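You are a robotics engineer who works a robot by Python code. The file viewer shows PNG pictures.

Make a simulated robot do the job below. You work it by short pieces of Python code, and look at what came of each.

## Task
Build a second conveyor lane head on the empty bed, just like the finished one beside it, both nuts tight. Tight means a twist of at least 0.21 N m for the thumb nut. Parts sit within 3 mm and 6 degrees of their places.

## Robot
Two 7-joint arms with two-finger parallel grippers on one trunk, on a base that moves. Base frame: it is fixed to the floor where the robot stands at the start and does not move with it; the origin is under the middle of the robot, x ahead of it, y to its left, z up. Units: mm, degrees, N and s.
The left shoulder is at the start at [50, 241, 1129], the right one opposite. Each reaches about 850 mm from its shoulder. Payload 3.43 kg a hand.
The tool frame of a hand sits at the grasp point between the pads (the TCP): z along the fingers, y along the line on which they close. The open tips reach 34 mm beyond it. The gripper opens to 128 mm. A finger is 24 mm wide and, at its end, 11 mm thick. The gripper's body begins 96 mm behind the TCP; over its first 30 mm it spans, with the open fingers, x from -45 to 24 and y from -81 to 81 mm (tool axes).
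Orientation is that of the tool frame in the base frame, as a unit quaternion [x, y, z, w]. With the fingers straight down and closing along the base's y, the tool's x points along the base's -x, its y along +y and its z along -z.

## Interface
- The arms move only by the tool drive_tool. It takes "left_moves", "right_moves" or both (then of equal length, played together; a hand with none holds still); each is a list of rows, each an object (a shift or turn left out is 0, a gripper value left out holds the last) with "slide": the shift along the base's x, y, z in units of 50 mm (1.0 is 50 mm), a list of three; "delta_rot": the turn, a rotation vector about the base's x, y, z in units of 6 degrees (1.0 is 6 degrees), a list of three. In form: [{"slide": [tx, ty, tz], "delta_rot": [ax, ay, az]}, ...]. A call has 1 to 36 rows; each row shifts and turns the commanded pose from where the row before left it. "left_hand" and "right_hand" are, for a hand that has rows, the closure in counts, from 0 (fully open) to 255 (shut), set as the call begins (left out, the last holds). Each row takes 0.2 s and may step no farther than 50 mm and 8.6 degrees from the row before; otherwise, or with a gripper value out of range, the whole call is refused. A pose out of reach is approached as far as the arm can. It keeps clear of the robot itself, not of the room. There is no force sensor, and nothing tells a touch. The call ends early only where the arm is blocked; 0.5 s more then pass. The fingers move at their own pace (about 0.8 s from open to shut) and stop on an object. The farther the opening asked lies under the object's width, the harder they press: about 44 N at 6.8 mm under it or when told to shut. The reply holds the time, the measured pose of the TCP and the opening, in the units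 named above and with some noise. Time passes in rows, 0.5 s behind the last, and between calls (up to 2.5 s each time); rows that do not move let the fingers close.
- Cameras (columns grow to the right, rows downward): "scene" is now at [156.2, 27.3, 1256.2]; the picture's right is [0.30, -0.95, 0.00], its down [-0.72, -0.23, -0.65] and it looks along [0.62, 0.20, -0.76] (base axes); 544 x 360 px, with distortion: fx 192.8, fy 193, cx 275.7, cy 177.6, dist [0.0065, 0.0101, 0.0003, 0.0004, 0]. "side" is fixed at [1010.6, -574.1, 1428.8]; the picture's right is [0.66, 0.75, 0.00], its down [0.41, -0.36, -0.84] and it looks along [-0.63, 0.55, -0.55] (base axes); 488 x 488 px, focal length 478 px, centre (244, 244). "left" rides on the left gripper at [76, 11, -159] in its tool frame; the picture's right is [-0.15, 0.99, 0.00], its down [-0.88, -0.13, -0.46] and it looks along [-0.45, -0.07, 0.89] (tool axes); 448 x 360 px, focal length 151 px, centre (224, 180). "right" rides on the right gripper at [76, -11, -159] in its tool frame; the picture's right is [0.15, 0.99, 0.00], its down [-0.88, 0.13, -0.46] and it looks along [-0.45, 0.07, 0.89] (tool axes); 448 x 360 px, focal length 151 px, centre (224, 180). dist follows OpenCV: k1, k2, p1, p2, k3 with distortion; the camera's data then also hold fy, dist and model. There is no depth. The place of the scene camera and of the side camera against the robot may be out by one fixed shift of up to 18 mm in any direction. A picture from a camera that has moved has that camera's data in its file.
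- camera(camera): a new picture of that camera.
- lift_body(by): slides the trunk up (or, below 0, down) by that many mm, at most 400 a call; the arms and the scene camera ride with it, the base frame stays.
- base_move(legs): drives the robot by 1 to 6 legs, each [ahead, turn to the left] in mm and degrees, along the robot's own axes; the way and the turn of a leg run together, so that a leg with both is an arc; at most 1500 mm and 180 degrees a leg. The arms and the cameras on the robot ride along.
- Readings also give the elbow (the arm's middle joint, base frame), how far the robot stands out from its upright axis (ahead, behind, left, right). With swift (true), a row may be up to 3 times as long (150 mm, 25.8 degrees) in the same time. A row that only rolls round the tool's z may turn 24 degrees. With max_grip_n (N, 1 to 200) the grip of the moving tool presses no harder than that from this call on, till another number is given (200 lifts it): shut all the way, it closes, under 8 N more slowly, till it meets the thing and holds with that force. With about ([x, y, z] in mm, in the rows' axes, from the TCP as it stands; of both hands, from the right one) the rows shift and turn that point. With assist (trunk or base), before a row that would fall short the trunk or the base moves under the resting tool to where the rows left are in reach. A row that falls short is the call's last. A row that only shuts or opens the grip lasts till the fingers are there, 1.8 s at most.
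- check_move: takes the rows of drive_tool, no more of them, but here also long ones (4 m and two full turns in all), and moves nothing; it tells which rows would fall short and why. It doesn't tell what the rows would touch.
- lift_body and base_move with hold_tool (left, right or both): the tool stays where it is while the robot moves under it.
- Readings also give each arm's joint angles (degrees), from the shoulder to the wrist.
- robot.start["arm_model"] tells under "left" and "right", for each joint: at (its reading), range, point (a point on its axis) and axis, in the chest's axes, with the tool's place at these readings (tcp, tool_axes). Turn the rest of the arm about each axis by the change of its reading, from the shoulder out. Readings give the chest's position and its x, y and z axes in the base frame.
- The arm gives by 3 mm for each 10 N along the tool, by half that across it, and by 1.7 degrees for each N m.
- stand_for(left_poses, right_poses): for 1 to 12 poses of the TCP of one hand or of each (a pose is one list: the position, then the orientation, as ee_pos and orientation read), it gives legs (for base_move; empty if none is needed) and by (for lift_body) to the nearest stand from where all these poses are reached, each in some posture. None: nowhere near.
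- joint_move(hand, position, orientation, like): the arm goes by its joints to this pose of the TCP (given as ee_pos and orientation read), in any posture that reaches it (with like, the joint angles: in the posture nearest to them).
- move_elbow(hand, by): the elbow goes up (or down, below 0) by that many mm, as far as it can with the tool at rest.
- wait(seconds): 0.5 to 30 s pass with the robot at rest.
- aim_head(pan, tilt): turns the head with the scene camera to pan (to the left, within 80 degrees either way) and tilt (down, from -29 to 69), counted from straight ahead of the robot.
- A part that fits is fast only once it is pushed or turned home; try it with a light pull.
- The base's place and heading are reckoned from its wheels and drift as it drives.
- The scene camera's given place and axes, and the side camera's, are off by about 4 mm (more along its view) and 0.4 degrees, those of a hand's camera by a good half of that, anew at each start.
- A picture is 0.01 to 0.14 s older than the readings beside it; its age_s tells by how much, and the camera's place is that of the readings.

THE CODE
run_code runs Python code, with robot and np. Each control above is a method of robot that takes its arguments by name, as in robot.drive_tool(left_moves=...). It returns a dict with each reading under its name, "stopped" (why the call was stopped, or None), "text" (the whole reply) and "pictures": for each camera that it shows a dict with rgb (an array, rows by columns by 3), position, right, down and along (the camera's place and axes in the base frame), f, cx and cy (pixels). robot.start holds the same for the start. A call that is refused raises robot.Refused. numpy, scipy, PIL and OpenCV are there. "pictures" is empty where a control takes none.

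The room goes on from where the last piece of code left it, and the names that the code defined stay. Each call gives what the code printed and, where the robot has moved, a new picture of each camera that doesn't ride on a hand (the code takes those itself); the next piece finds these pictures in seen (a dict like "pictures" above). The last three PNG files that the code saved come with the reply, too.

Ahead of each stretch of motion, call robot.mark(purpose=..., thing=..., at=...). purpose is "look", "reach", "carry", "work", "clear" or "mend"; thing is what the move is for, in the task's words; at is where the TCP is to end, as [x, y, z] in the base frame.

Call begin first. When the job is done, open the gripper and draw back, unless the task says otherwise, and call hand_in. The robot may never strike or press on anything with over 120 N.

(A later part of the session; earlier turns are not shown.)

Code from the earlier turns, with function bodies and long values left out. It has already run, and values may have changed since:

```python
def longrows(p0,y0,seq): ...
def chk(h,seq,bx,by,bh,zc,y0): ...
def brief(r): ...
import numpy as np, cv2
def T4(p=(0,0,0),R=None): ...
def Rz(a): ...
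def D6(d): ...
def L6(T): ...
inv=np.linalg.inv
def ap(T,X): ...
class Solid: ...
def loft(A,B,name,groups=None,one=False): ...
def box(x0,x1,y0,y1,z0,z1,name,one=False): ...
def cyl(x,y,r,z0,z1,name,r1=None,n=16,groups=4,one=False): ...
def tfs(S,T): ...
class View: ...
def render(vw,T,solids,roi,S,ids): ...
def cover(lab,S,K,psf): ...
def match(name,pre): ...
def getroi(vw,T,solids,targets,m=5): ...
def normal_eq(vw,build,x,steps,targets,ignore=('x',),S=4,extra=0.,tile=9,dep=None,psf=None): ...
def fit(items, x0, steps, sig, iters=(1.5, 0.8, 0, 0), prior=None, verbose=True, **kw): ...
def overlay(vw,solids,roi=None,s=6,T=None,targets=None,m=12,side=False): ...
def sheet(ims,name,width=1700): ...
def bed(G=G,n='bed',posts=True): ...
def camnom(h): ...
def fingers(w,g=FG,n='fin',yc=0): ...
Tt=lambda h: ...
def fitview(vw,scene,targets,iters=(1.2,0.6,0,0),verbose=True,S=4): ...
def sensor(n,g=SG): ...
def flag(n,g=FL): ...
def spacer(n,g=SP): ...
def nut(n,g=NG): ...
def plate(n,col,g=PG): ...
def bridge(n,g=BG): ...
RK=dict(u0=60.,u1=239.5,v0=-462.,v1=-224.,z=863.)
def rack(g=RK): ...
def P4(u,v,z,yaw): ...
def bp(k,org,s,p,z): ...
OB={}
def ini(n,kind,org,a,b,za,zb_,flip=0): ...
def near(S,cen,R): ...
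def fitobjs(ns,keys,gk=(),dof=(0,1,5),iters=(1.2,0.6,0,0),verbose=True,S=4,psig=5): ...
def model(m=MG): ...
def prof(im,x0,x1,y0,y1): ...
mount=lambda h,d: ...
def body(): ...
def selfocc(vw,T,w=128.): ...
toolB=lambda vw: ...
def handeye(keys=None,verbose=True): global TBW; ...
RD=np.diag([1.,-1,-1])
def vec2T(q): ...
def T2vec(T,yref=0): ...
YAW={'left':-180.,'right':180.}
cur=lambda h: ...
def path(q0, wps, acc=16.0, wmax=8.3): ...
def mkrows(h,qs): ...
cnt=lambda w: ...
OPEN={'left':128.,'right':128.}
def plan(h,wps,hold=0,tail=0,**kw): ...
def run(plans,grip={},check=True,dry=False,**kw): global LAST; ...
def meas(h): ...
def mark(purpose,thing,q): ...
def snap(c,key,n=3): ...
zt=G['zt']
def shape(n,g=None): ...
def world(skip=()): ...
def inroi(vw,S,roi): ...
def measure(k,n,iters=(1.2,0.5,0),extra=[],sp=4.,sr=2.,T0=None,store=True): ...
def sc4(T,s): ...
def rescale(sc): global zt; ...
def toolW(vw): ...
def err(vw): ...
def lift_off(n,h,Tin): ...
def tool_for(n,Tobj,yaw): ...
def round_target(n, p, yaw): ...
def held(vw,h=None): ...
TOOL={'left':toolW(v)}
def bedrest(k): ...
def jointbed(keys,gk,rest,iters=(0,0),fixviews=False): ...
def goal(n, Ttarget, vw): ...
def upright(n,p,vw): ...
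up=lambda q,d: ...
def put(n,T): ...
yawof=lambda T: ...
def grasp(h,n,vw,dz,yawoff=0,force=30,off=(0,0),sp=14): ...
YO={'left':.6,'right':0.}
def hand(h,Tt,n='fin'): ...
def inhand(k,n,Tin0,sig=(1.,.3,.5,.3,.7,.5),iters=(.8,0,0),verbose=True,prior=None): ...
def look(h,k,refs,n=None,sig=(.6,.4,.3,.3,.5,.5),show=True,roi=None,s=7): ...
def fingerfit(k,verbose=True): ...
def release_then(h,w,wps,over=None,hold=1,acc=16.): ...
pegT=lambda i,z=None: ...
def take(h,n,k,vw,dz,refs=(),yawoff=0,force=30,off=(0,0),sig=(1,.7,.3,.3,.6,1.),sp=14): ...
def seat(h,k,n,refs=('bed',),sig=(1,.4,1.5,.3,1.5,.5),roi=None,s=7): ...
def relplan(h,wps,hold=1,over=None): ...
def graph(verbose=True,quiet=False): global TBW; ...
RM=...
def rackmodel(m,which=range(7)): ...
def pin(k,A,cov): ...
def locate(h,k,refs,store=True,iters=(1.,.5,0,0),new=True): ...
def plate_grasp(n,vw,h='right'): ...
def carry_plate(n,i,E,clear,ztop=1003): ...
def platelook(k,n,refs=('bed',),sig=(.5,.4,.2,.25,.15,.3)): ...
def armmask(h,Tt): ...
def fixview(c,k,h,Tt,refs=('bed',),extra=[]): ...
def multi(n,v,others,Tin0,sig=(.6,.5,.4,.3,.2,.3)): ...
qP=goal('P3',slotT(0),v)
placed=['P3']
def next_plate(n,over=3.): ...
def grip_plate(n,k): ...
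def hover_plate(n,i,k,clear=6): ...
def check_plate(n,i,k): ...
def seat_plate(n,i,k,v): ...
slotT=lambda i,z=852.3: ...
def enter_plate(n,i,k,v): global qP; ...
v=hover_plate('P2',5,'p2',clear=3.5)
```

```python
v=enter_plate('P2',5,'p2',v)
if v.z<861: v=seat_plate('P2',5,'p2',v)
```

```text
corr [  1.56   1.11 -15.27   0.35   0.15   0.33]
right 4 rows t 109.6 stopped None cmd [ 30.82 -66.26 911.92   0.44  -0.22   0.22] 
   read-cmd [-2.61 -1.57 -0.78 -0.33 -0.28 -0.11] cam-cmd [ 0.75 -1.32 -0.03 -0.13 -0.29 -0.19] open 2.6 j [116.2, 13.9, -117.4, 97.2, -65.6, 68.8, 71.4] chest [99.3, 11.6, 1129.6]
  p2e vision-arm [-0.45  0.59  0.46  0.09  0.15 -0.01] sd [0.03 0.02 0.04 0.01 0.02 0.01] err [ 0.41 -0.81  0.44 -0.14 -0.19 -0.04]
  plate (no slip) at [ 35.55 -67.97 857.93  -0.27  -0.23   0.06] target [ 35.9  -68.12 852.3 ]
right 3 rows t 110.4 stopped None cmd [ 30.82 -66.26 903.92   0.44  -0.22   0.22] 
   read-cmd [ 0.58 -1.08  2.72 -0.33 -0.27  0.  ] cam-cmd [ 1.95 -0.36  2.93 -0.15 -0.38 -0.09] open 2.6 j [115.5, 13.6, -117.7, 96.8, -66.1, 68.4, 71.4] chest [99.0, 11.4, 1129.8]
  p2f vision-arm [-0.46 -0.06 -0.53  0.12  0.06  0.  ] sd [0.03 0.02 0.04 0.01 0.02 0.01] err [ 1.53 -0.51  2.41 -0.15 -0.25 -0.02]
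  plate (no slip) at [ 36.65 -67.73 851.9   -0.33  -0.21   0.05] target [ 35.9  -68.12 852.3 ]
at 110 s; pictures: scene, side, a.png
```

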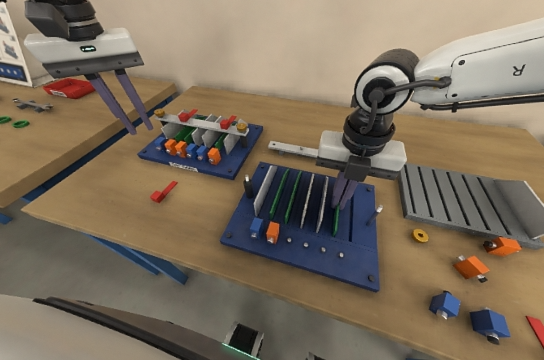

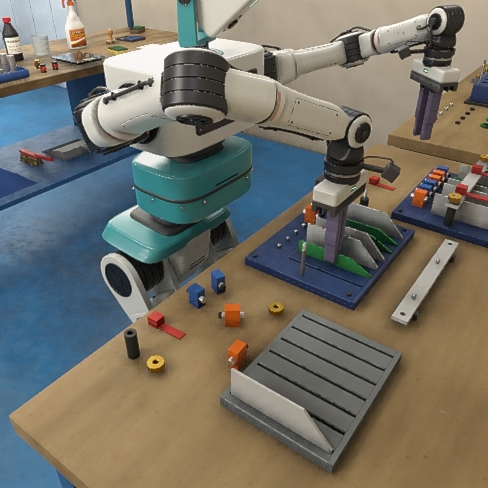

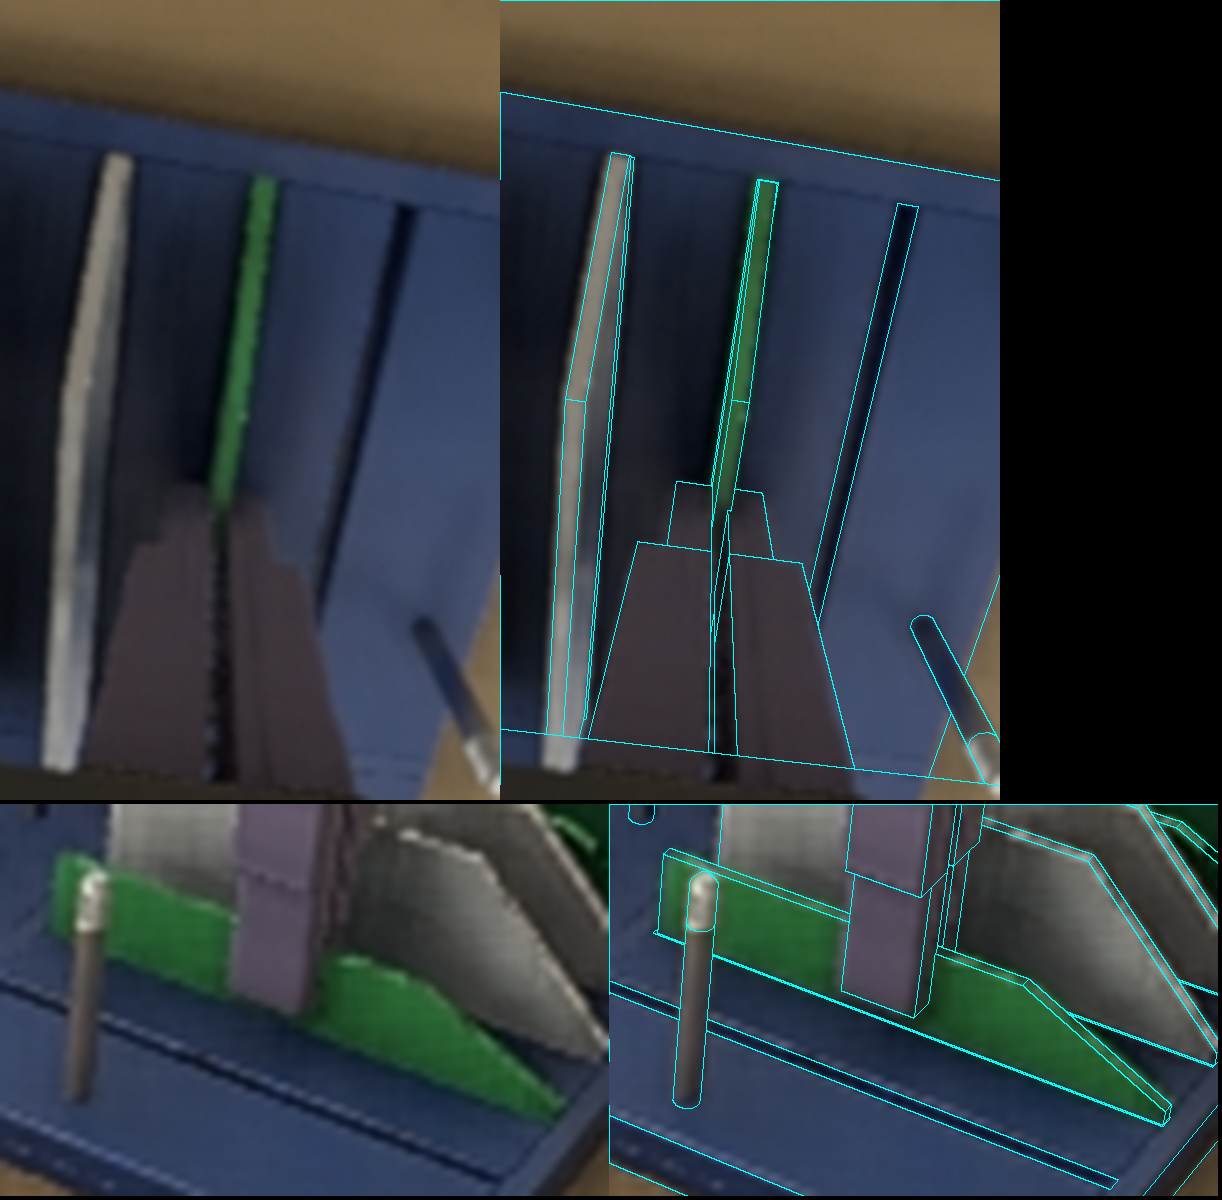

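```python
put('P2',slotT(5,852)@T4([.5,.2,0])); placed.append('P2'); EB=np.array([1.,-.6,-.3,-.15,.05,.1]); ER=np.array([1.3,-1.,-.5,.05,0,0])
_shape=shape
def shape(n,g=None):
    S=_shape(n,g)
    if n=='rack': S=S+[box(RM['u']-81,RM['u']+81,RM['v']+(3-i)*RM['pitch']-2.55,RM['v']+(3-i)*RM['pitch']+2.55,RK['z']-1,RK['z']+.02,'rack_slot',one=True) for i in range(7)]
    return S
r=next_plate('P6',over=2.5); v=grip_plate('P6','p6'); v=hover_plate('P6',6,'p6',clear=3.5)
```

```text
right 19 rows t 114.6 stopped None cmd [ 140.92 -439.68  906.5    -0.05    0.      0.  ] 
   read-cmd [ 1.35  0.1  -1.68 -0.3  -0.07 -0.17] cam-cmd [ 1.24 -0.82  0.19 -0.14 -0.07 -0.11] open 21.7 j [110.2, 49.5, -122.2, 69.6, -71.9, 79.3, 14.2] chest [100.2, 12.1, 1130.0]
  p6a vision-arm [-0.56  0.87 -2.48  0.07  0.05 -0.02] sd [0.04 0.03 0.09 0.02 0.02 0.02] err [ 0.72 -0.   -2.29 -0.16  0.   -0.06]
  tool [ 141.64 -439.68  904.21   -0.21    0.     -0.06] shift -0.9995143027431936
right 4 rows t 115.7 stopped None cmd [ 140.92 -440.68  906.5    -0.05   -0.     -0.  ] 
   read-cmd [-0.7  -0.28 -0.98 -0.19 -0.19 -0.15] cam-cmd [ 1.24 -0.51  0.17 -0.06 -0.14 -0.14] open 3.6 j [110.2, 49.5, -122.2, 69.5, -71.9, 79.3, 14.1] chest [100.2, 12.0, 1130.0]
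  p6b vision-arm [-0.52  0.72 -2.23  0.07  0.02 -0.02] sd [0.04 0.02 0.08 0.02 0.02 0.02] err [ 0.74  0.15 -2.06 -0.08 -0.07 -0.12]
  expected [ 5.46  0.68 53.26] [0.07 0.12 0.13]
 fit [-0.27  0.18  0.25  0.06  0.01  0.13] sd [0.16 0.07 0.18 0.06 0.15 0.07] last 0.17 [(3.6, 943)]
 in hand P6 [ 5.18  0.44 53.01] rot [ 0.16  0.13 -0.02]
right 17 rows t 119.5 stopped None cmd [  29.59 -101.05  919.4     0.17   -0.21   -0.23] 
   read-cmd [-0.87 -1.36 -0.33 -0.29 -0.08  0.2 ] cam-cmd [ 0.82 -1.05  0.71 -0.26 -0.03  0.14] open 3.2 j [117.6, 20.1, -118.0, 101.2, -66.6, 69.4, 69.7] chest [100.7, 12.5, 1128.4]
  p6c vision-arm [ 0.23  0.52 -0.18  0.01 -0.04 -0.06] sd [0.04 0.02 0.06 0.01 0.02 0.01] err [ 1.02 -0.53  0.53 -0.32 -0.03  0.11]
 fit [ 0.02 -0.15 -0.08 -0.07 -0.17 -0.21] sd [0.08 0.03 0.07 0.05 0.06 0.03] last 0.03 [(3.1, 974), (4.4, 565), (4.8, 1457)]
  multi: in hand [ 5.29  0.63 53.09] [ 0.08 -0.04 -0.23] at [  36.02 -102.44  866.85   -0.15   -0.16   -0.38]
  target [  35.9  -102.23  852.3 ]
at 119 s; pictures: scene, side, a.png
```

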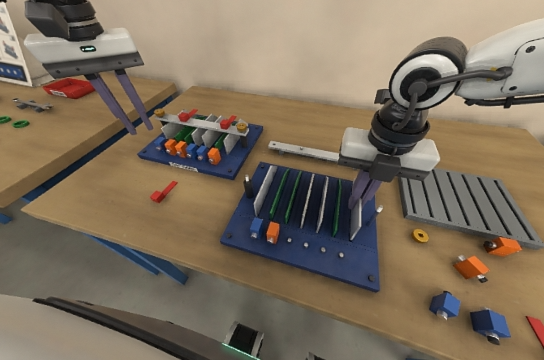

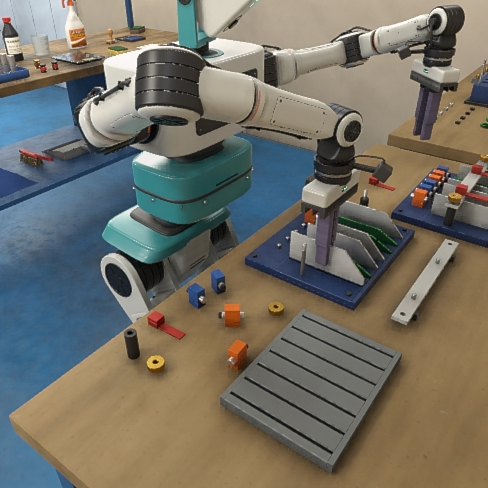

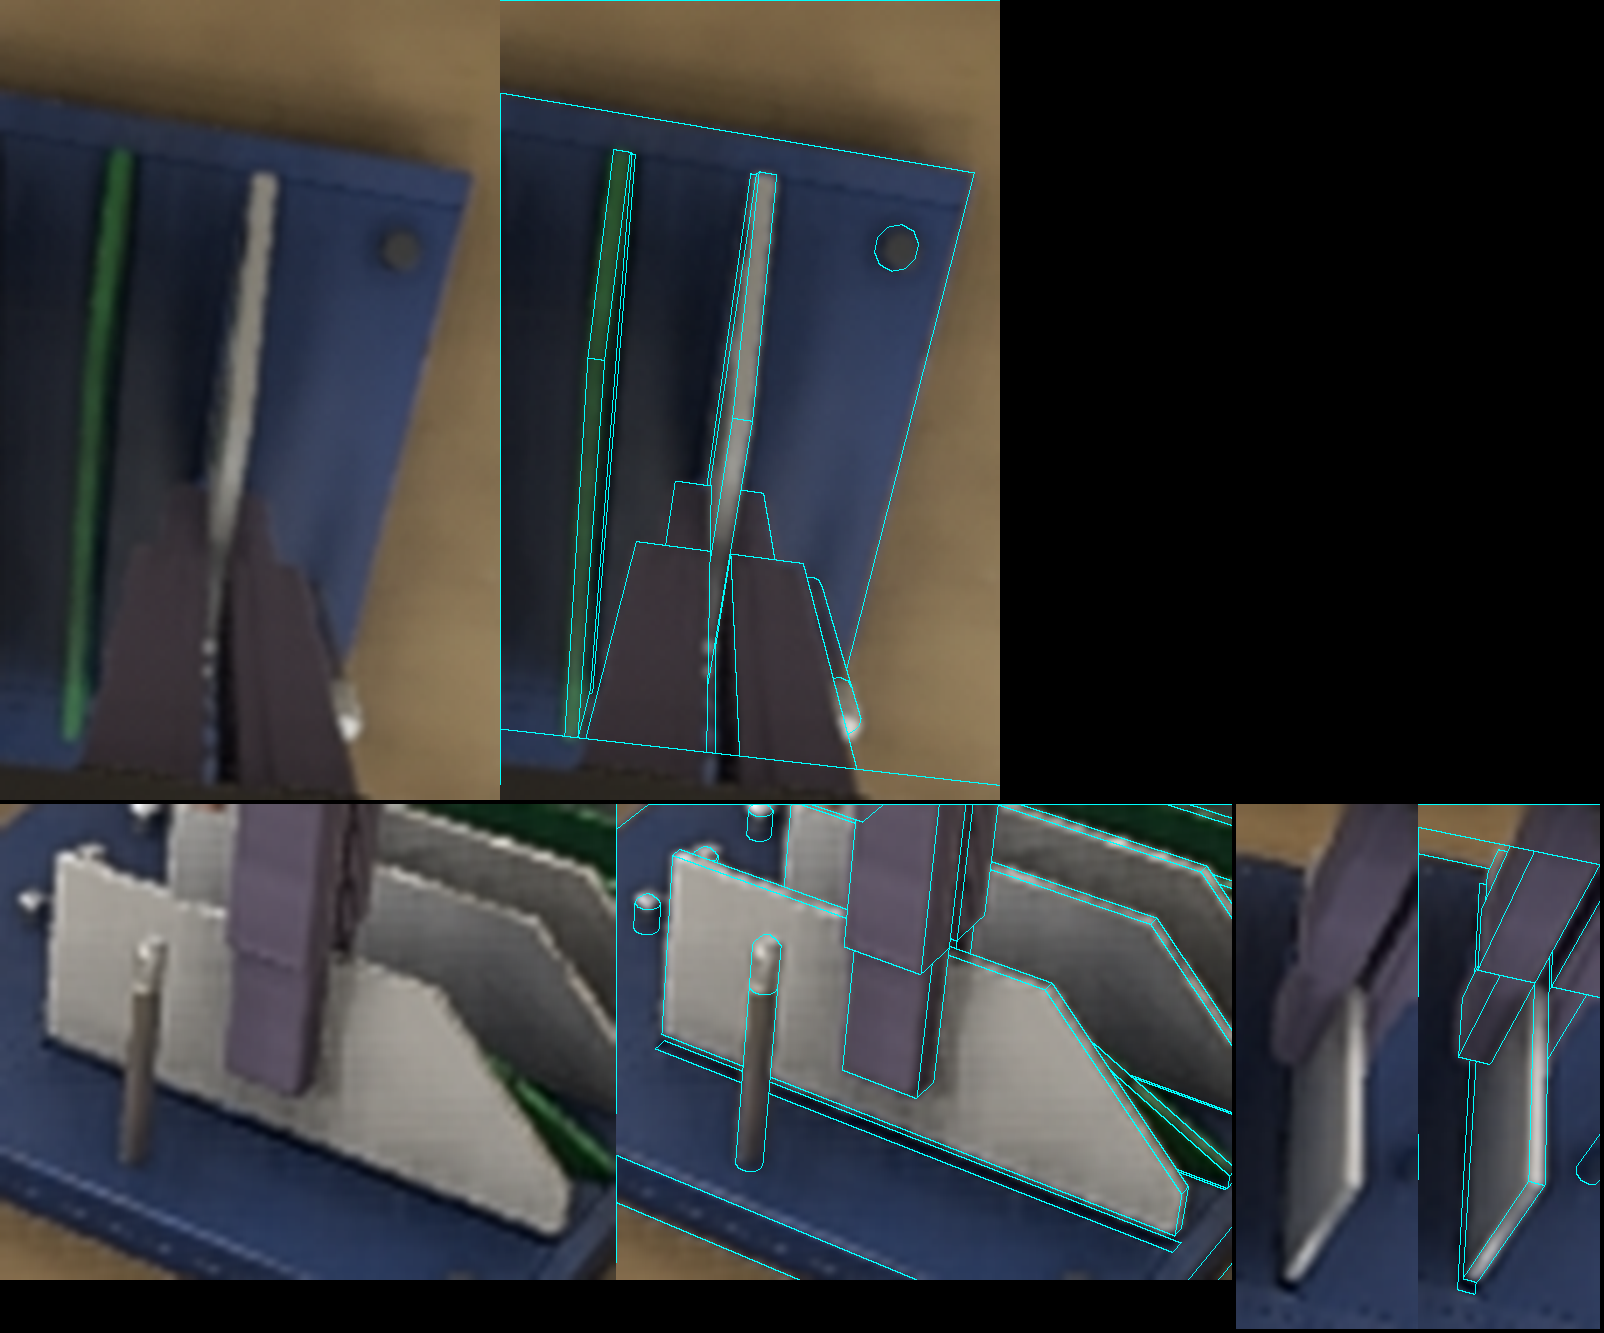

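```python
v=enter_plate('P6',6,'p6',v)
if v.z<861: v=seat_plate('P6',6,'p6',v)
for n in ('O1','O2','B1','B2','SR','NA','NB','FR'): print(n,L6(OB[n]['T'])[[0,1,5]])
```

```text
corr [  0.03   0.03 -14.53   0.38   0.15   0.16]
right 4 rows t 120.6 stopped None cmd [  29.62 -101.02  910.37    0.54   -0.06   -0.07] 
   read-cmd [ 0.25 -0.84  0.69 -0.2  -0.13 -0.09] cam-cmd [ 1.93 -1.08  0.97 -0.22 -0.26 -0.01] open 3.2 j [116.8, 20.0, -118.5, 101.4, -67.5, 68.5, 69.7] chest [100.7, 12.5, 1128.4]
  p6e vision-arm [-0.84  0.51  0.17 -0.01  0.1  -0.02] sd [0.04 0.02 0.05 0.01 0.02 0.01] err [ 1.16 -0.56  1.14 -0.23 -0.27  0.09]
  plate (no slip) at [  36.05 -102.48  858.42   -0.25   -0.01    0.08] target [  35.9  -102.23  852.3 ]
right 3 rows t 121.4 stopped None cmd [  29.62 -101.02  902.37    0.54   -0.06   -0.07] 
   read-cmd [ 0.23 -0.02  3.29 -0.33 -0.24 -0.07] cam-cmd [ 1.2  -0.35  3.37 -0.3  -0.12 -0.14] open 3.2 j [116.2, 19.8, -118.8, 101.4, -68.2, 67.9, 70.1] chest [100.2, 12.3, 1128.6]
  p6f vision-arm [-0.17  0.03  0.52 -0.13  0.04 -0.07] sd [0.04 0.02 0.05 0.01 0.02 0.01] err [ 1.06 -0.22  3.89 -0.38 -0.26 -0.1 ]
  plate (no slip) at [  36.13 -102.14  853.19   -0.23   -0.21   -0.06] target [  35.9  -102.23  852.3 ]
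O1 [ -32.09 -311.1  -144.29]
O2 [  30.63 -379.82   94.02]
B1 [-111.6  -251.23  -24.21]
B2 [-116.63 -306.74  170.58]
SR [-115.1  -464.53   -0.17]
NA [  13.21 -242.4    -0.  ]
NB [ -66.83 -463.14   -0.06]
FR [-138.89 -389.17    1.59]
at 121 s; pictures: scene, side, a.png
```

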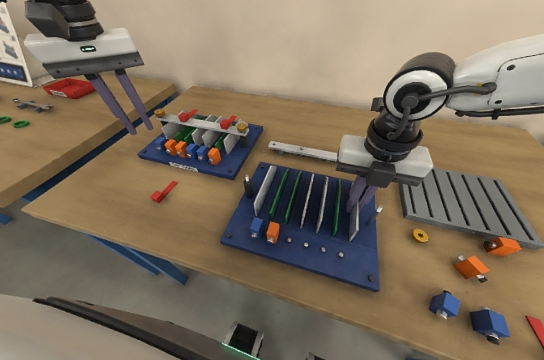

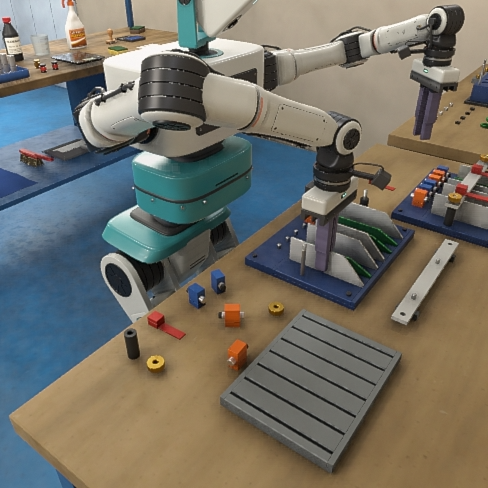

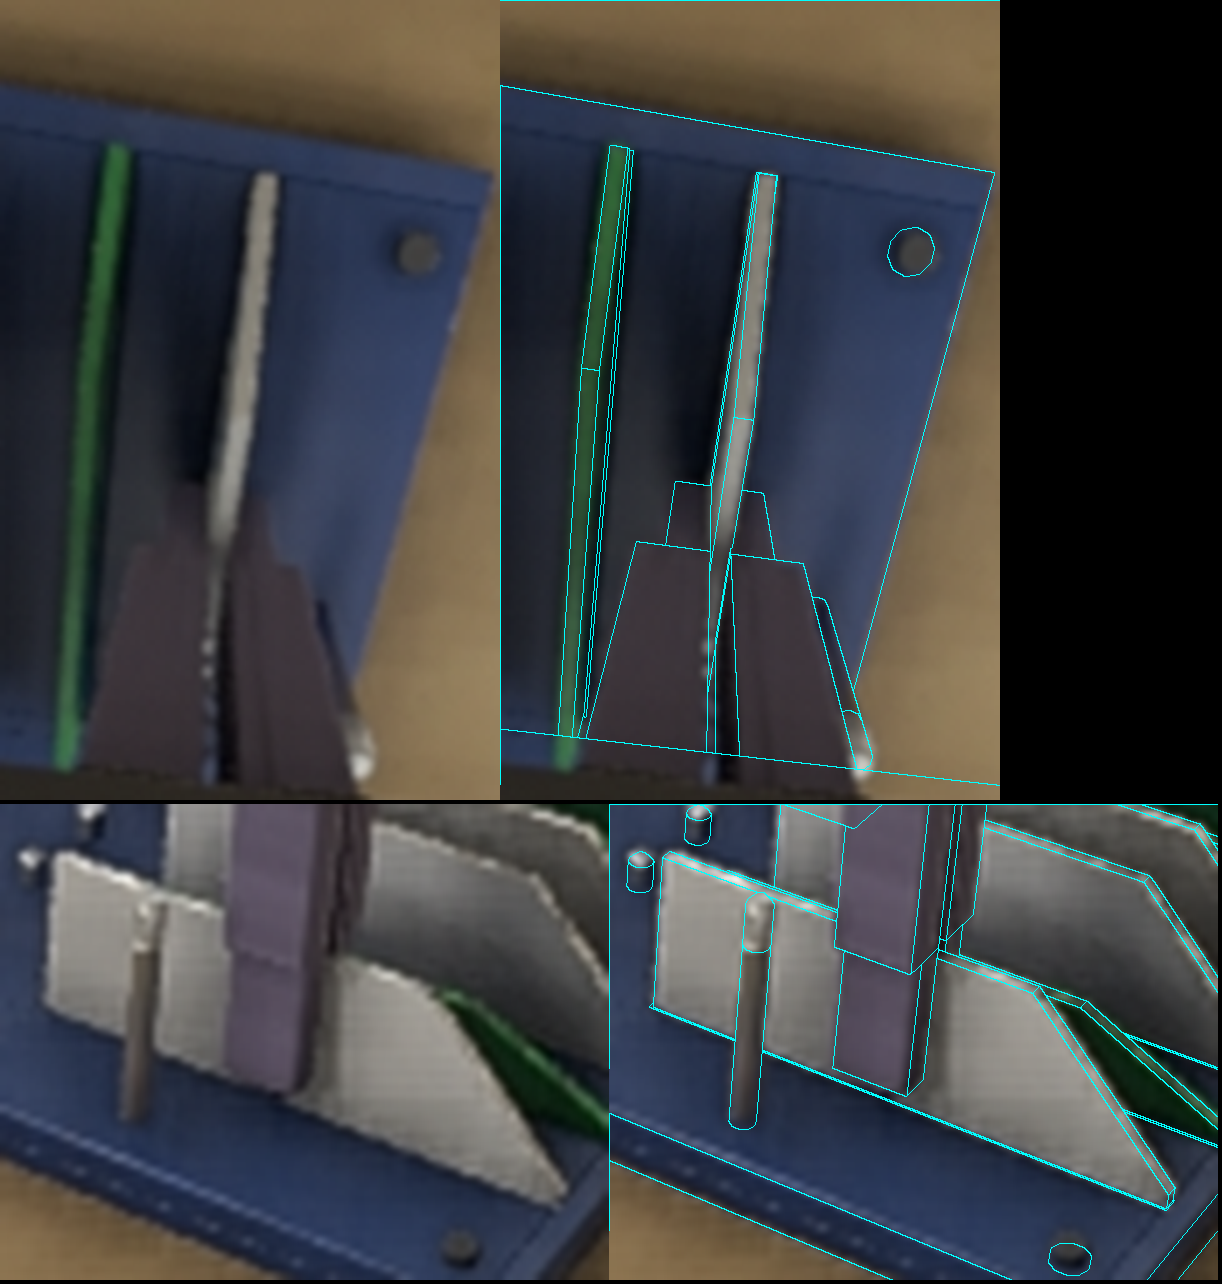

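```python
put('P6',slotT(6,852)@T4([.2,0,0])); placed.append('P6')
c=cur('right'); p=OB['O1']['T'][:3,3]; yw=yawof(OB['O1']['T'])+180
E=np.array([1.2,0,-.5,0,0,0]); q=np.array([p[0],p[1],zt+37+10+34,yw,0,0])-E
mark('reach','orange sensor',up(q,-33))
qs=relplan('right',[(np.r_[c[:2],1008,c[3:]],28,24),(up(q,55),46,35),(q,18)],over=3.5)
r=run({'right':qs},grip={'right':30})
def objlook(h,k,n,refs,dof=(0,1,5)):
    v=locate(h,k,refs,store=False); fitobjs([n],[k],dof=dof,iters=(.8,0,0),psig=2)
    sheet([overlay(v,world()+hand(h,toolW(v)),roi=(160,100,290,215),s=7,side=True)],'a.png',1900); return v
v=objlook('right','o1','O1',['rack','bed','NA','O1','O2','B1','B2','FR','P6'])
```

```text
right 15 rows t 124.9 stopped None cmd [ -33.29 -311.1   926.92   35.71    0.      0.  ] 
   read-cmd [-1.91  0.2   1.68 -0.01 -0.27  0.02] cam-cmd [-0.85  0.07  1.72  0.   -0.18 -0.14] open 30.0 j [124.2, 64.3, -121.3, 123.7, -78.3, 82.4, 18.2] chest [100.0, 12.1, 1128.9]
  o1 vision-arm [-0.56  1.3  -1.97  0.11  0.1   0.12] sd [0.02 0.02 0.03 0.01 0.01 0.01] err [-1.33  1.28 -0.25  0.12 -0.07 -0.03]
O1 [ -31.53 -310.77  845.32    0.      0.   -143.18] moved [-0.66  0.05  1.11] sd [0.11 0.14 0.46]
at 125 s; pictures: scene, side, a.png
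```

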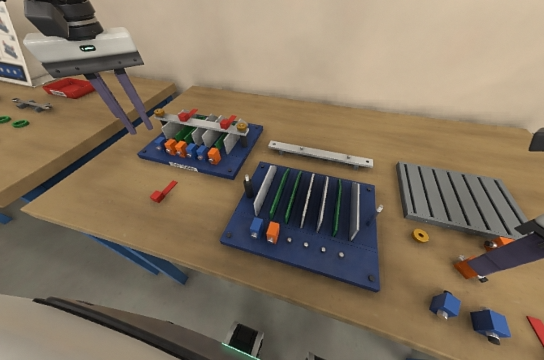

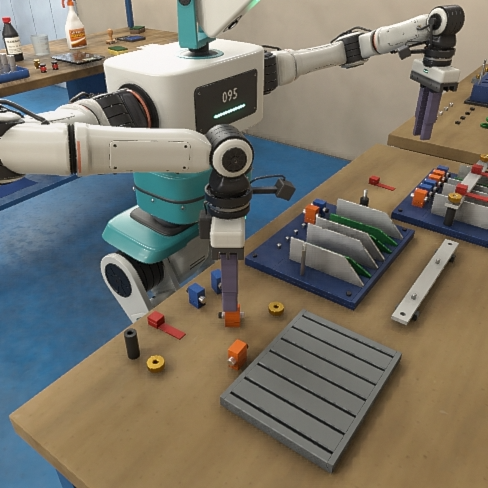

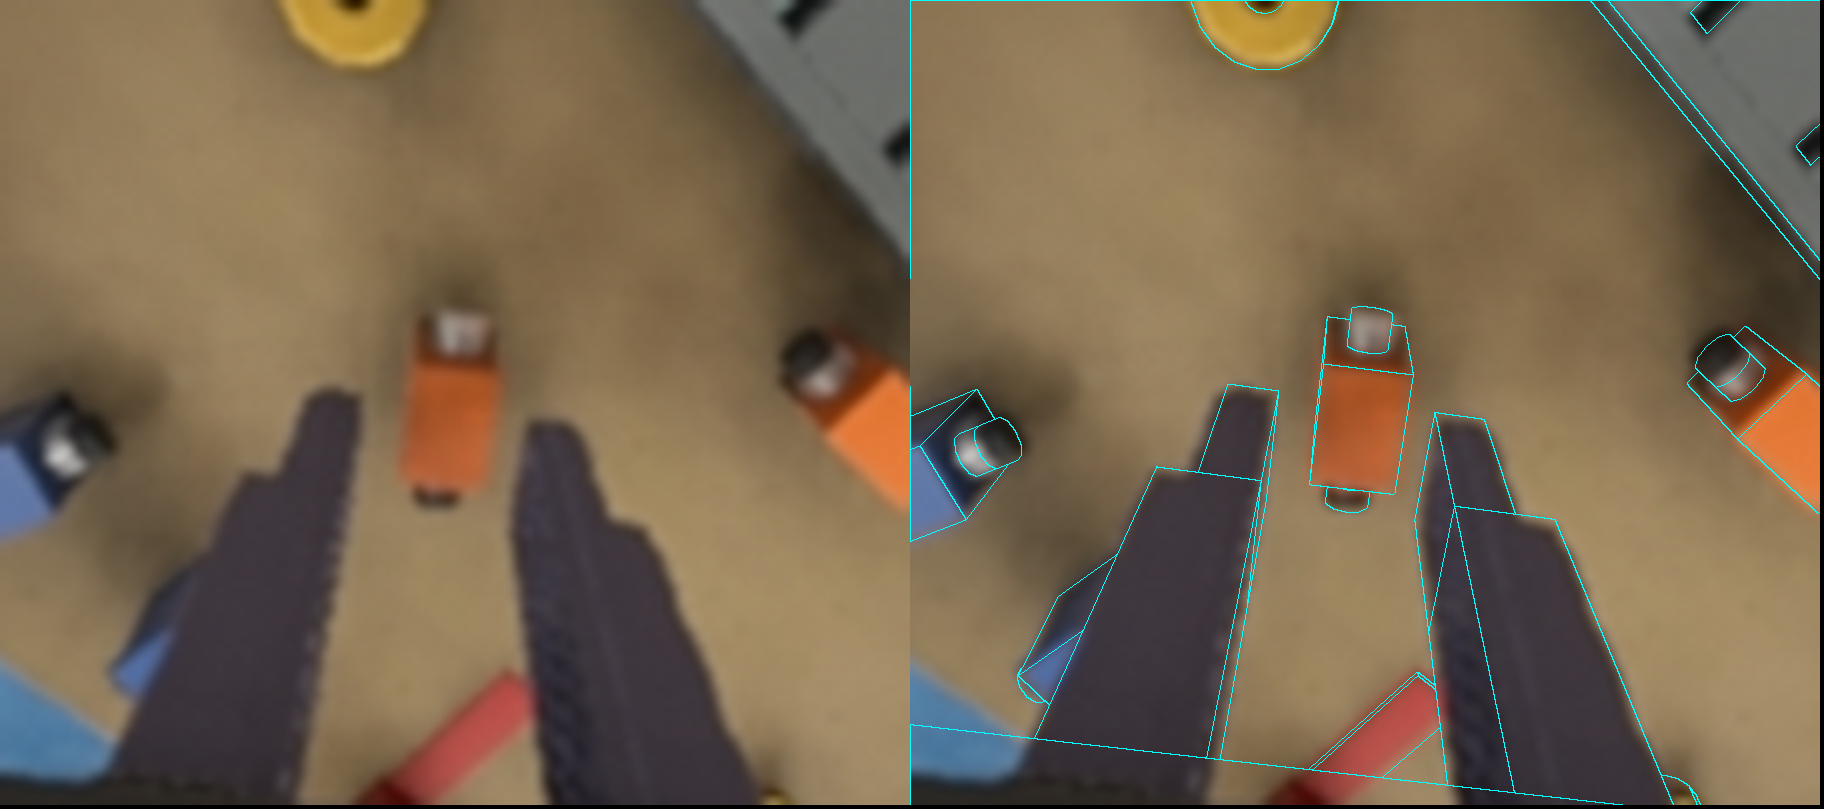

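```python
YO['right']=.6
def take(h,n,k,vw,dz,refs,yawoff=0,force=30,off=(0,0),sig=(1,.5,.3,.15,.4,.5),sp=14):
    T=OB[n]['T']; rnd=OB[n]['kind'] in('nut','spacer'); yw=yawof(T)+yawoff
    yw=YAW[h]+(yw-YAW[h]+180)%360-180 if not rnd else T2vec(toolW(vw),YAW[h])[3]
    p=ap(T,[off[0],off[1],0])-(Rz(yw)@RD)@[0,YO[h],0]; tgt=np.array([p[0],p[1],T[2,3]+dz+34,yw,0,0]); E=err(vw)
    r=run({h:plan(h,[(tgt-E,sp)])})
    if r is None or r['stopped']: raise RuntimeError('stopped')
    r=run({h:plan(h,[],hold=1)},grip={h:0},max_grip_n=force)
    v=locate(h,k,[m for m in refs if m!=n],store=False)
    Tin=inv(toolW(v))@T; print('  expected',Tin[:3,3],L6(T4(R=RD)@Tin)[3:])
    if not rnd:
        a=yawof(T4(R=RD)@Tin); a0=round(a/90)*90; c0=ap(inv(Tin),[0,0,Tin[2,3]]); Tin=Tin@T4(c0)@T4(R=Rz(a0-a))@T4(-c0)
    Tin[1,3]=YO[h]
    lift_off(n,h,Tin); Tin=inhand(k,n,Tin,sig=sig); OB[n]['Tin']=Tin; TOOL[h]=toolW(v)
    return v
def hover_obj(h,n,k,refs,sig=(.7,.4,.4,.15,.4,.4),fixed=True):
    v=locate(h,k+'c',refs,store=False); Tt=toolW(v); Sx=tfs(shape(n),Tt@OB[n]['Tin'])
    o=[fixview('scene',k+'cs',h,Tt,extra=Sx),fixview('side',k+'cd',h,Tt,extra=Sx)] if fixed else []
    Tm=multi(n,v,o,OB[n]['Tin'],sig=sig); OB[n]['Tin']=Tm
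    S=world()+tfs(shape(n),Tt@Tm)+hand(h,Tt)
    sheet([overlay(v,S,roi=(160,105,290,210),s=6,side=True)]+[overlay(x_,S,targets=(n+'_',),s=9,side=True,m=8) for x_ in o],'a.png',1900)
    return v
TABLE=['rack','bed','NA','NB','O1','O2','B1','B2','FR','SR','P6']
def free(L): return [m for m in L if not OB[m].get('held')]
def carry_sensor(n,i,yaw,E):
    Tin=OB[n]['Tin']; q=T2vec(pegT(i)@inv(Tin),yaw); q[4:]=0; c=cur('right'); mark('carry','orange sensor' if n[0]=='O' else 'blue sensor',q)
    dy=np.clip(q[3]-c[3],-8,8)
    return run({'right':plan('right',[(np.r_[c[:2],975,c[3]+dy,0,0],30,35),(np.r_[(q-E)[:2],982,(q-E)[3:]],46,20),(up(q-E,14.5),16)])})
v=take('right','O1','o1b',v,14,TABLE,yawoff=180); assert 15<OPEN['right']<19
r=carry_sensor('O1',2,180,np.array([-.5,0,0,0,0,0]))
BEDREF=['bed','B3','O3']+placed
v=hover_obj('right','O1','o1',BEDREF); print(pegT(2)[:3,3])
```

```text
right 4 rows t 126.3 stopped None cmd [ -30.56 -311.57  893.57   36.7     0.07    0.03] 
   read-cmd [-0.46  0.7   3.12 -0.02 -0.01  0.05] cam-cmd [ 1.3   1.3   1.86 -0.07 -0.    0.08] open 30.0 j [119.4, 63.7, -122.7, 122.9, -82.4, 78.3, 17.4] chest [100.1, 12.2, 1128.9]
right 1 rows t 128.0 stopped None cmd [ -30.56 -311.57  893.57   36.7     0.07    0.03] 
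   read-cmd [-0.54  0.82  3.02 -0.02 -0.01  0.05] cam-cmd [ 1.34  1.37  1.86 -0.06 -0.01  0.08] open 17.1 j [119.4, 63.7, -122.7, 122.9, -82.4, 78.3, 17.4] chest [100.1, 12.1, 1128.9]
  o1b vision-arm [-0.51  0.11 -1.58  0.09 -0.01  0.13] sd [0.03 0.02 0.04 0.01 0.02 0.01] err [0.82 1.41 0.28 0.07 0.09 0.07]
  expected [-1.82 -0.43 48.54] [  -0.02   -0.29 -179.95]
 fit [-0.28 -0.16 -0.11  0.03 -0.09  0.1 ] sd [0.23 0.1  0.29 0.15 0.37 0.39] last 0.05 [(3.2, 524)]
 in hand O1 [-1.56  0.45 48.65] rot [  -0.17   -0.33 -179.9 ]
right 23 rows t 132.9 stopped None cmd [-82.42  16.79 926.95 179.9    0.     0.  ] 
   read-cmd [ 0.39 -1.06  0.43 -0.02  0.16 -0.19] cam-cmd [-0.93 -1.15 -0.39 -0.09  0.08 -0.13] open 17.1 j [108.4, 5.3, -98.6, 107.7, -74.6, 78.1, -81.2] chest [100.2, 12.1, 1128.6]
  o1c vision-arm [ 0.03 -0.29  0.4  -0.12 -0.23 -0.  ] sd [0.04 0.02 0.06 0.02 0.04 0.02] err [-1.09 -1.34  0.01 -0.09 -0.04 -0.36]
 fit [ 0.57 -0.15 -0.38 -0.01  0.6  -0.09] sd [0.14 0.13 0.19 0.15 0.32 0.32] last 0.14 [(3.3, 521), (0.0, 0), (5.0, 312)]
  multi: in hand [-1.94  0.29 49.02] [   0.77   -0.31 -179.98] at [-81.26  15.7  877.96   0.16   0.13  -0.17]
[-81.45  17.06 863.8 ]
at 133 s; pictures: scene, side, a.png
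```

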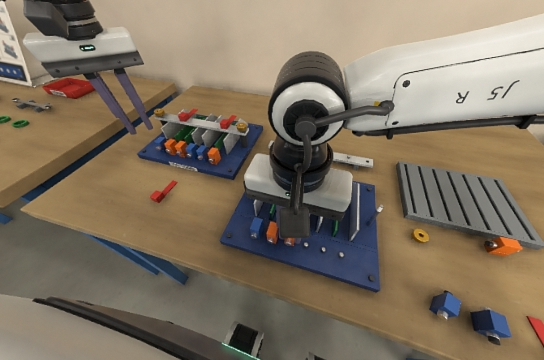

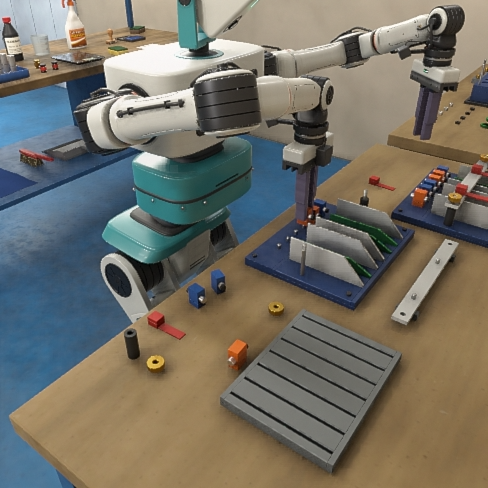

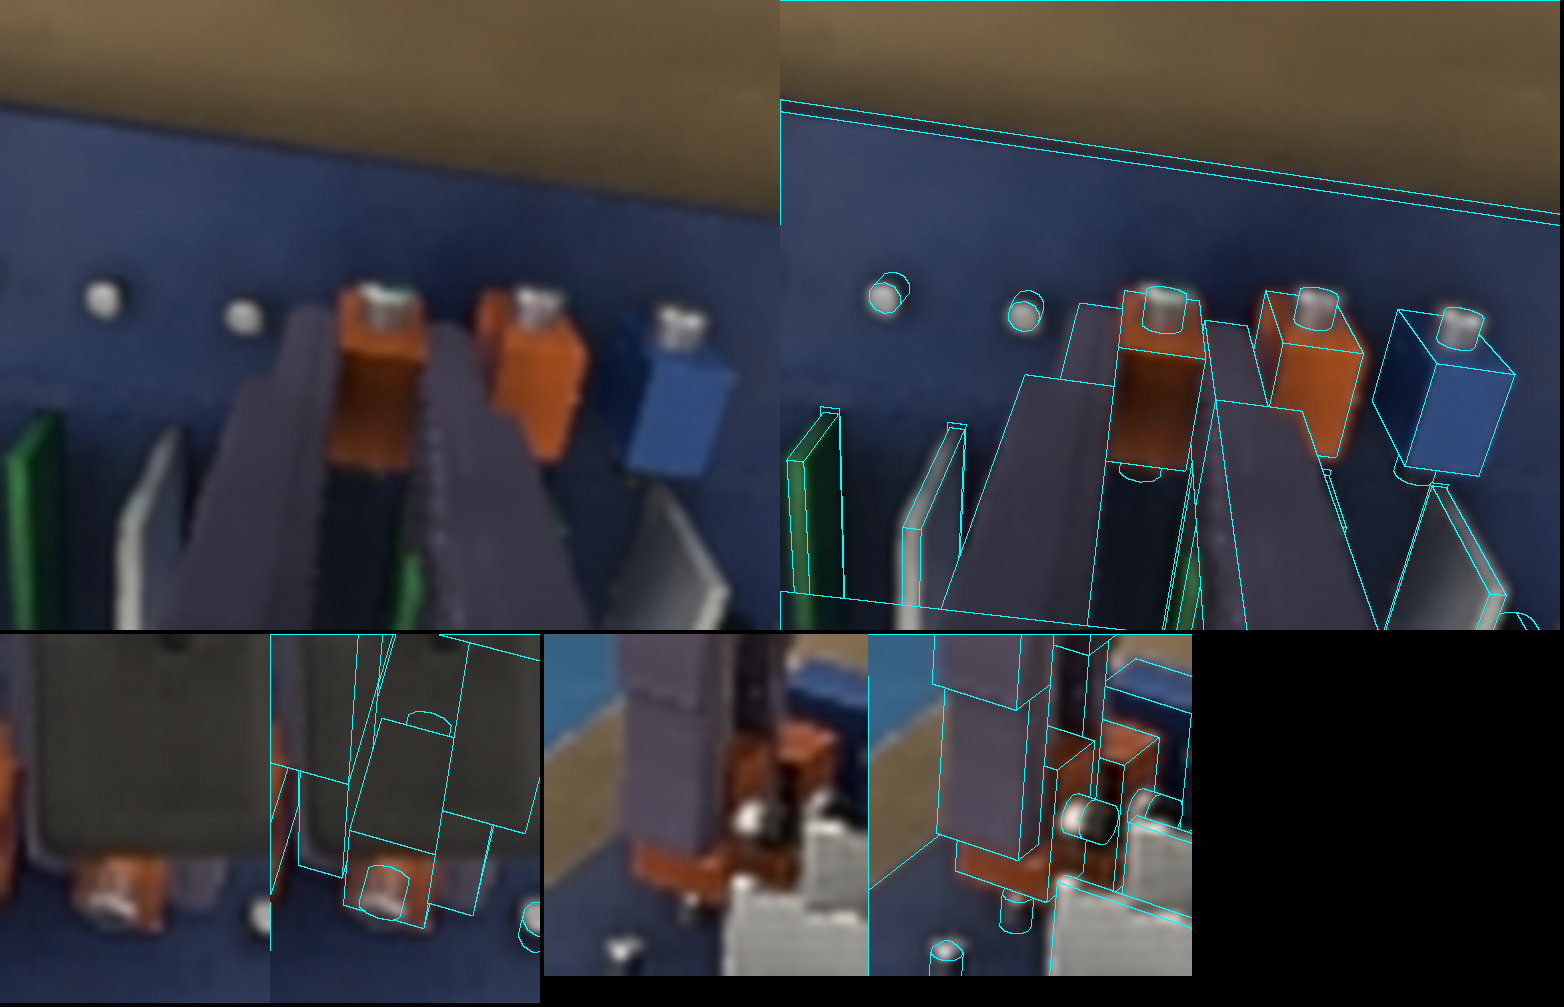

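```python
def seat_obj(h,n,k,v,Tt_,refs,depth=12.5,over=2.5,sp=3.5):
    q=goal(n,Tt_,v); c=cur(h); q[4:]=c[4:]-.5*(T2vec(toolW(v),YAW[h])[4:]); print('  corr',q-c); h0=c[2]-q[2]
    r=run({h:plan(h,[(up(q,min(h0-.5,depth)),3,1),(up(q,-over),sp)])})
    v=locate(h,k+'f',refs,store=False,iters=(.6,0,0)); Tt=toolW(v); Tin=inhand(k+'f',n,OB[n]['Tin'],sig=(.7,.3,1.,.15,.5,.4),iters=(.4,0),verbose=False)
    print('  no-slip',L6(Tt@OB[n]['Tin']),'seen',L6(Tt@Tin),'target',Tt_[:3,3]); s_=snap('side',k+'fd')
    S=world()+tfs(shape(n),Tt_)+hand(h,Tt)
    sheet([overlay(v,S,roi=(160,105,290,210),s=6,side=True),overlay(s_,S,targets=(n+'_',),s=9,side=True,m=8)],'a.png',1900)
    return v
v=seat_obj('right','O1','o1',v,pegT(2,863.4),BEDREF)
```

```text
corr [ -0.3    1.48 -14.56   0.17   0.02   0.18]
right 6 rows t 134.3 stopped None cmd [-82.72  18.28 909.89 180.07   0.02   0.18] 
   read-cmd [ 0.87 -0.34  2.39 -0.2  -0.08 -0.23] cam-cmd [ 0.05 -1.63  3.55 -0.3  -0.02 -0.16] open 17.1 j [107.0, 4.7, -100.0, 107.5, -76.1, 77.1, -80.8] chest [99.8, 11.9, 1128.8]
  o1f vision-arm [-0.56  0.14 -0.13 -0.05 -0.06 -0.04] sd [0.04 0.02 0.06 0.02 0.05 0.02] err [-0.55 -1.45  3.42 -0.34 -0.07 -0.22]
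  no-slip [-81.31  17.07 864.3    0.16   0.45  -0.26] seen [-81.82  17.07 865.02   0.16   1.24  -0.25] target [-81.45  17.06 863.4 ]
at 134 s; pictures: scene, side, a.png
```

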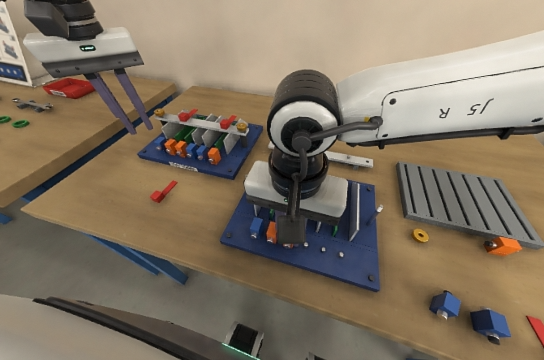

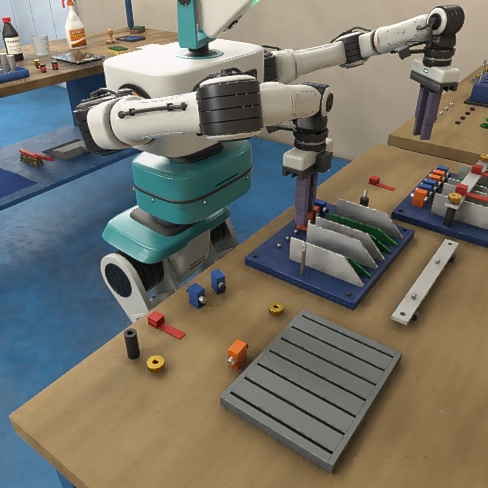

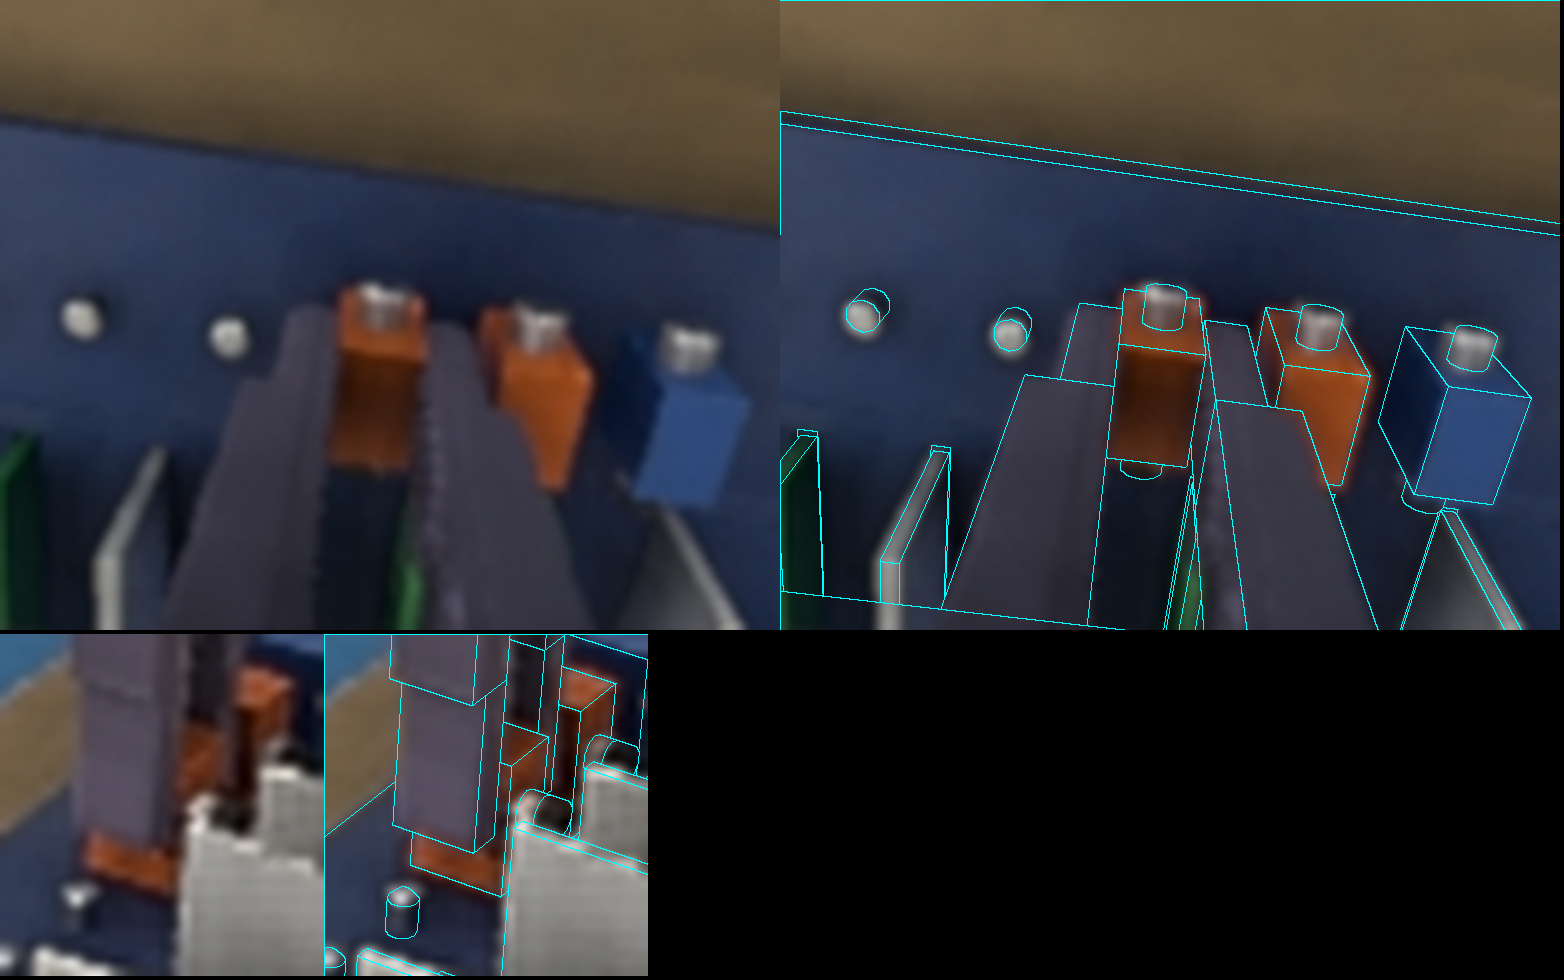

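```python
put('O1',pegT(2,863.2)); BEDREF.append('O1'); TABLE.remove('O1')
def to_next(h,n,yw,name,w,E,ztop=965,over=3.,hz=None,dry=False,rad=22):
    c=cur(h); p=OB[n]['T'][:3,3]; H={'sensor':37,'spacer':50,'nut':14,'flag':17}[OB[n]['kind']]
    q=np.array([p[0],p[1],zt+H+10+34 if hz is None else hz,yw,0,0])-E; mark('reach',name,up(q,-30))
    qs=relplan(h,[(np.r_[c[:2],ztop,c[3:]],25,rad),(np.r_[q[:2],max(ztop-5,q[2]+30),q[3:]],46,22),(q,16)],over=over)
    return run({h:qs},grip={h:w},dry=dry)
r=to_next('right','B2',yawof(OB['B2']['T']),'blue sensor',22.5,np.array([-.5,0,0,0,0,0]),ztop=968)
if r is not None: v=objlook('right','b2','B2',TABLE)
```

```text
right 15 rows t 137.7 stopped None cmd [-116.13 -306.74  926.42  170.58    0.      0.  ] 
   read-cmd [ 2.05 -1.43 -0.94  0.22 -0.16  0.08] cam-cmd [-0.38 -1.23 -0.76  0.2  -0.23  0.16] open 22.5 j [109.3, 76.7, -101.2, 140.3, -81.4, 91.6, -108.3] chest [100.1, 12.2, 1129.0]
  b2 vision-arm [ 0.41 -0.13 -0.72  0.04  0.07  0.2 ] sd [0.03 0.05 0.06 0.02 0.04 0.01] err [ 0.08 -1.39 -1.48  0.4  -0.19  0.23]
B2 [-117.   -307.32  845.34   -0.     -0.01  170.58] moved [ 0.27  0.63 -0.  ] sd [0.11 0.19 0.66]
at 138 s; pictures: scene, side, a.png
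```

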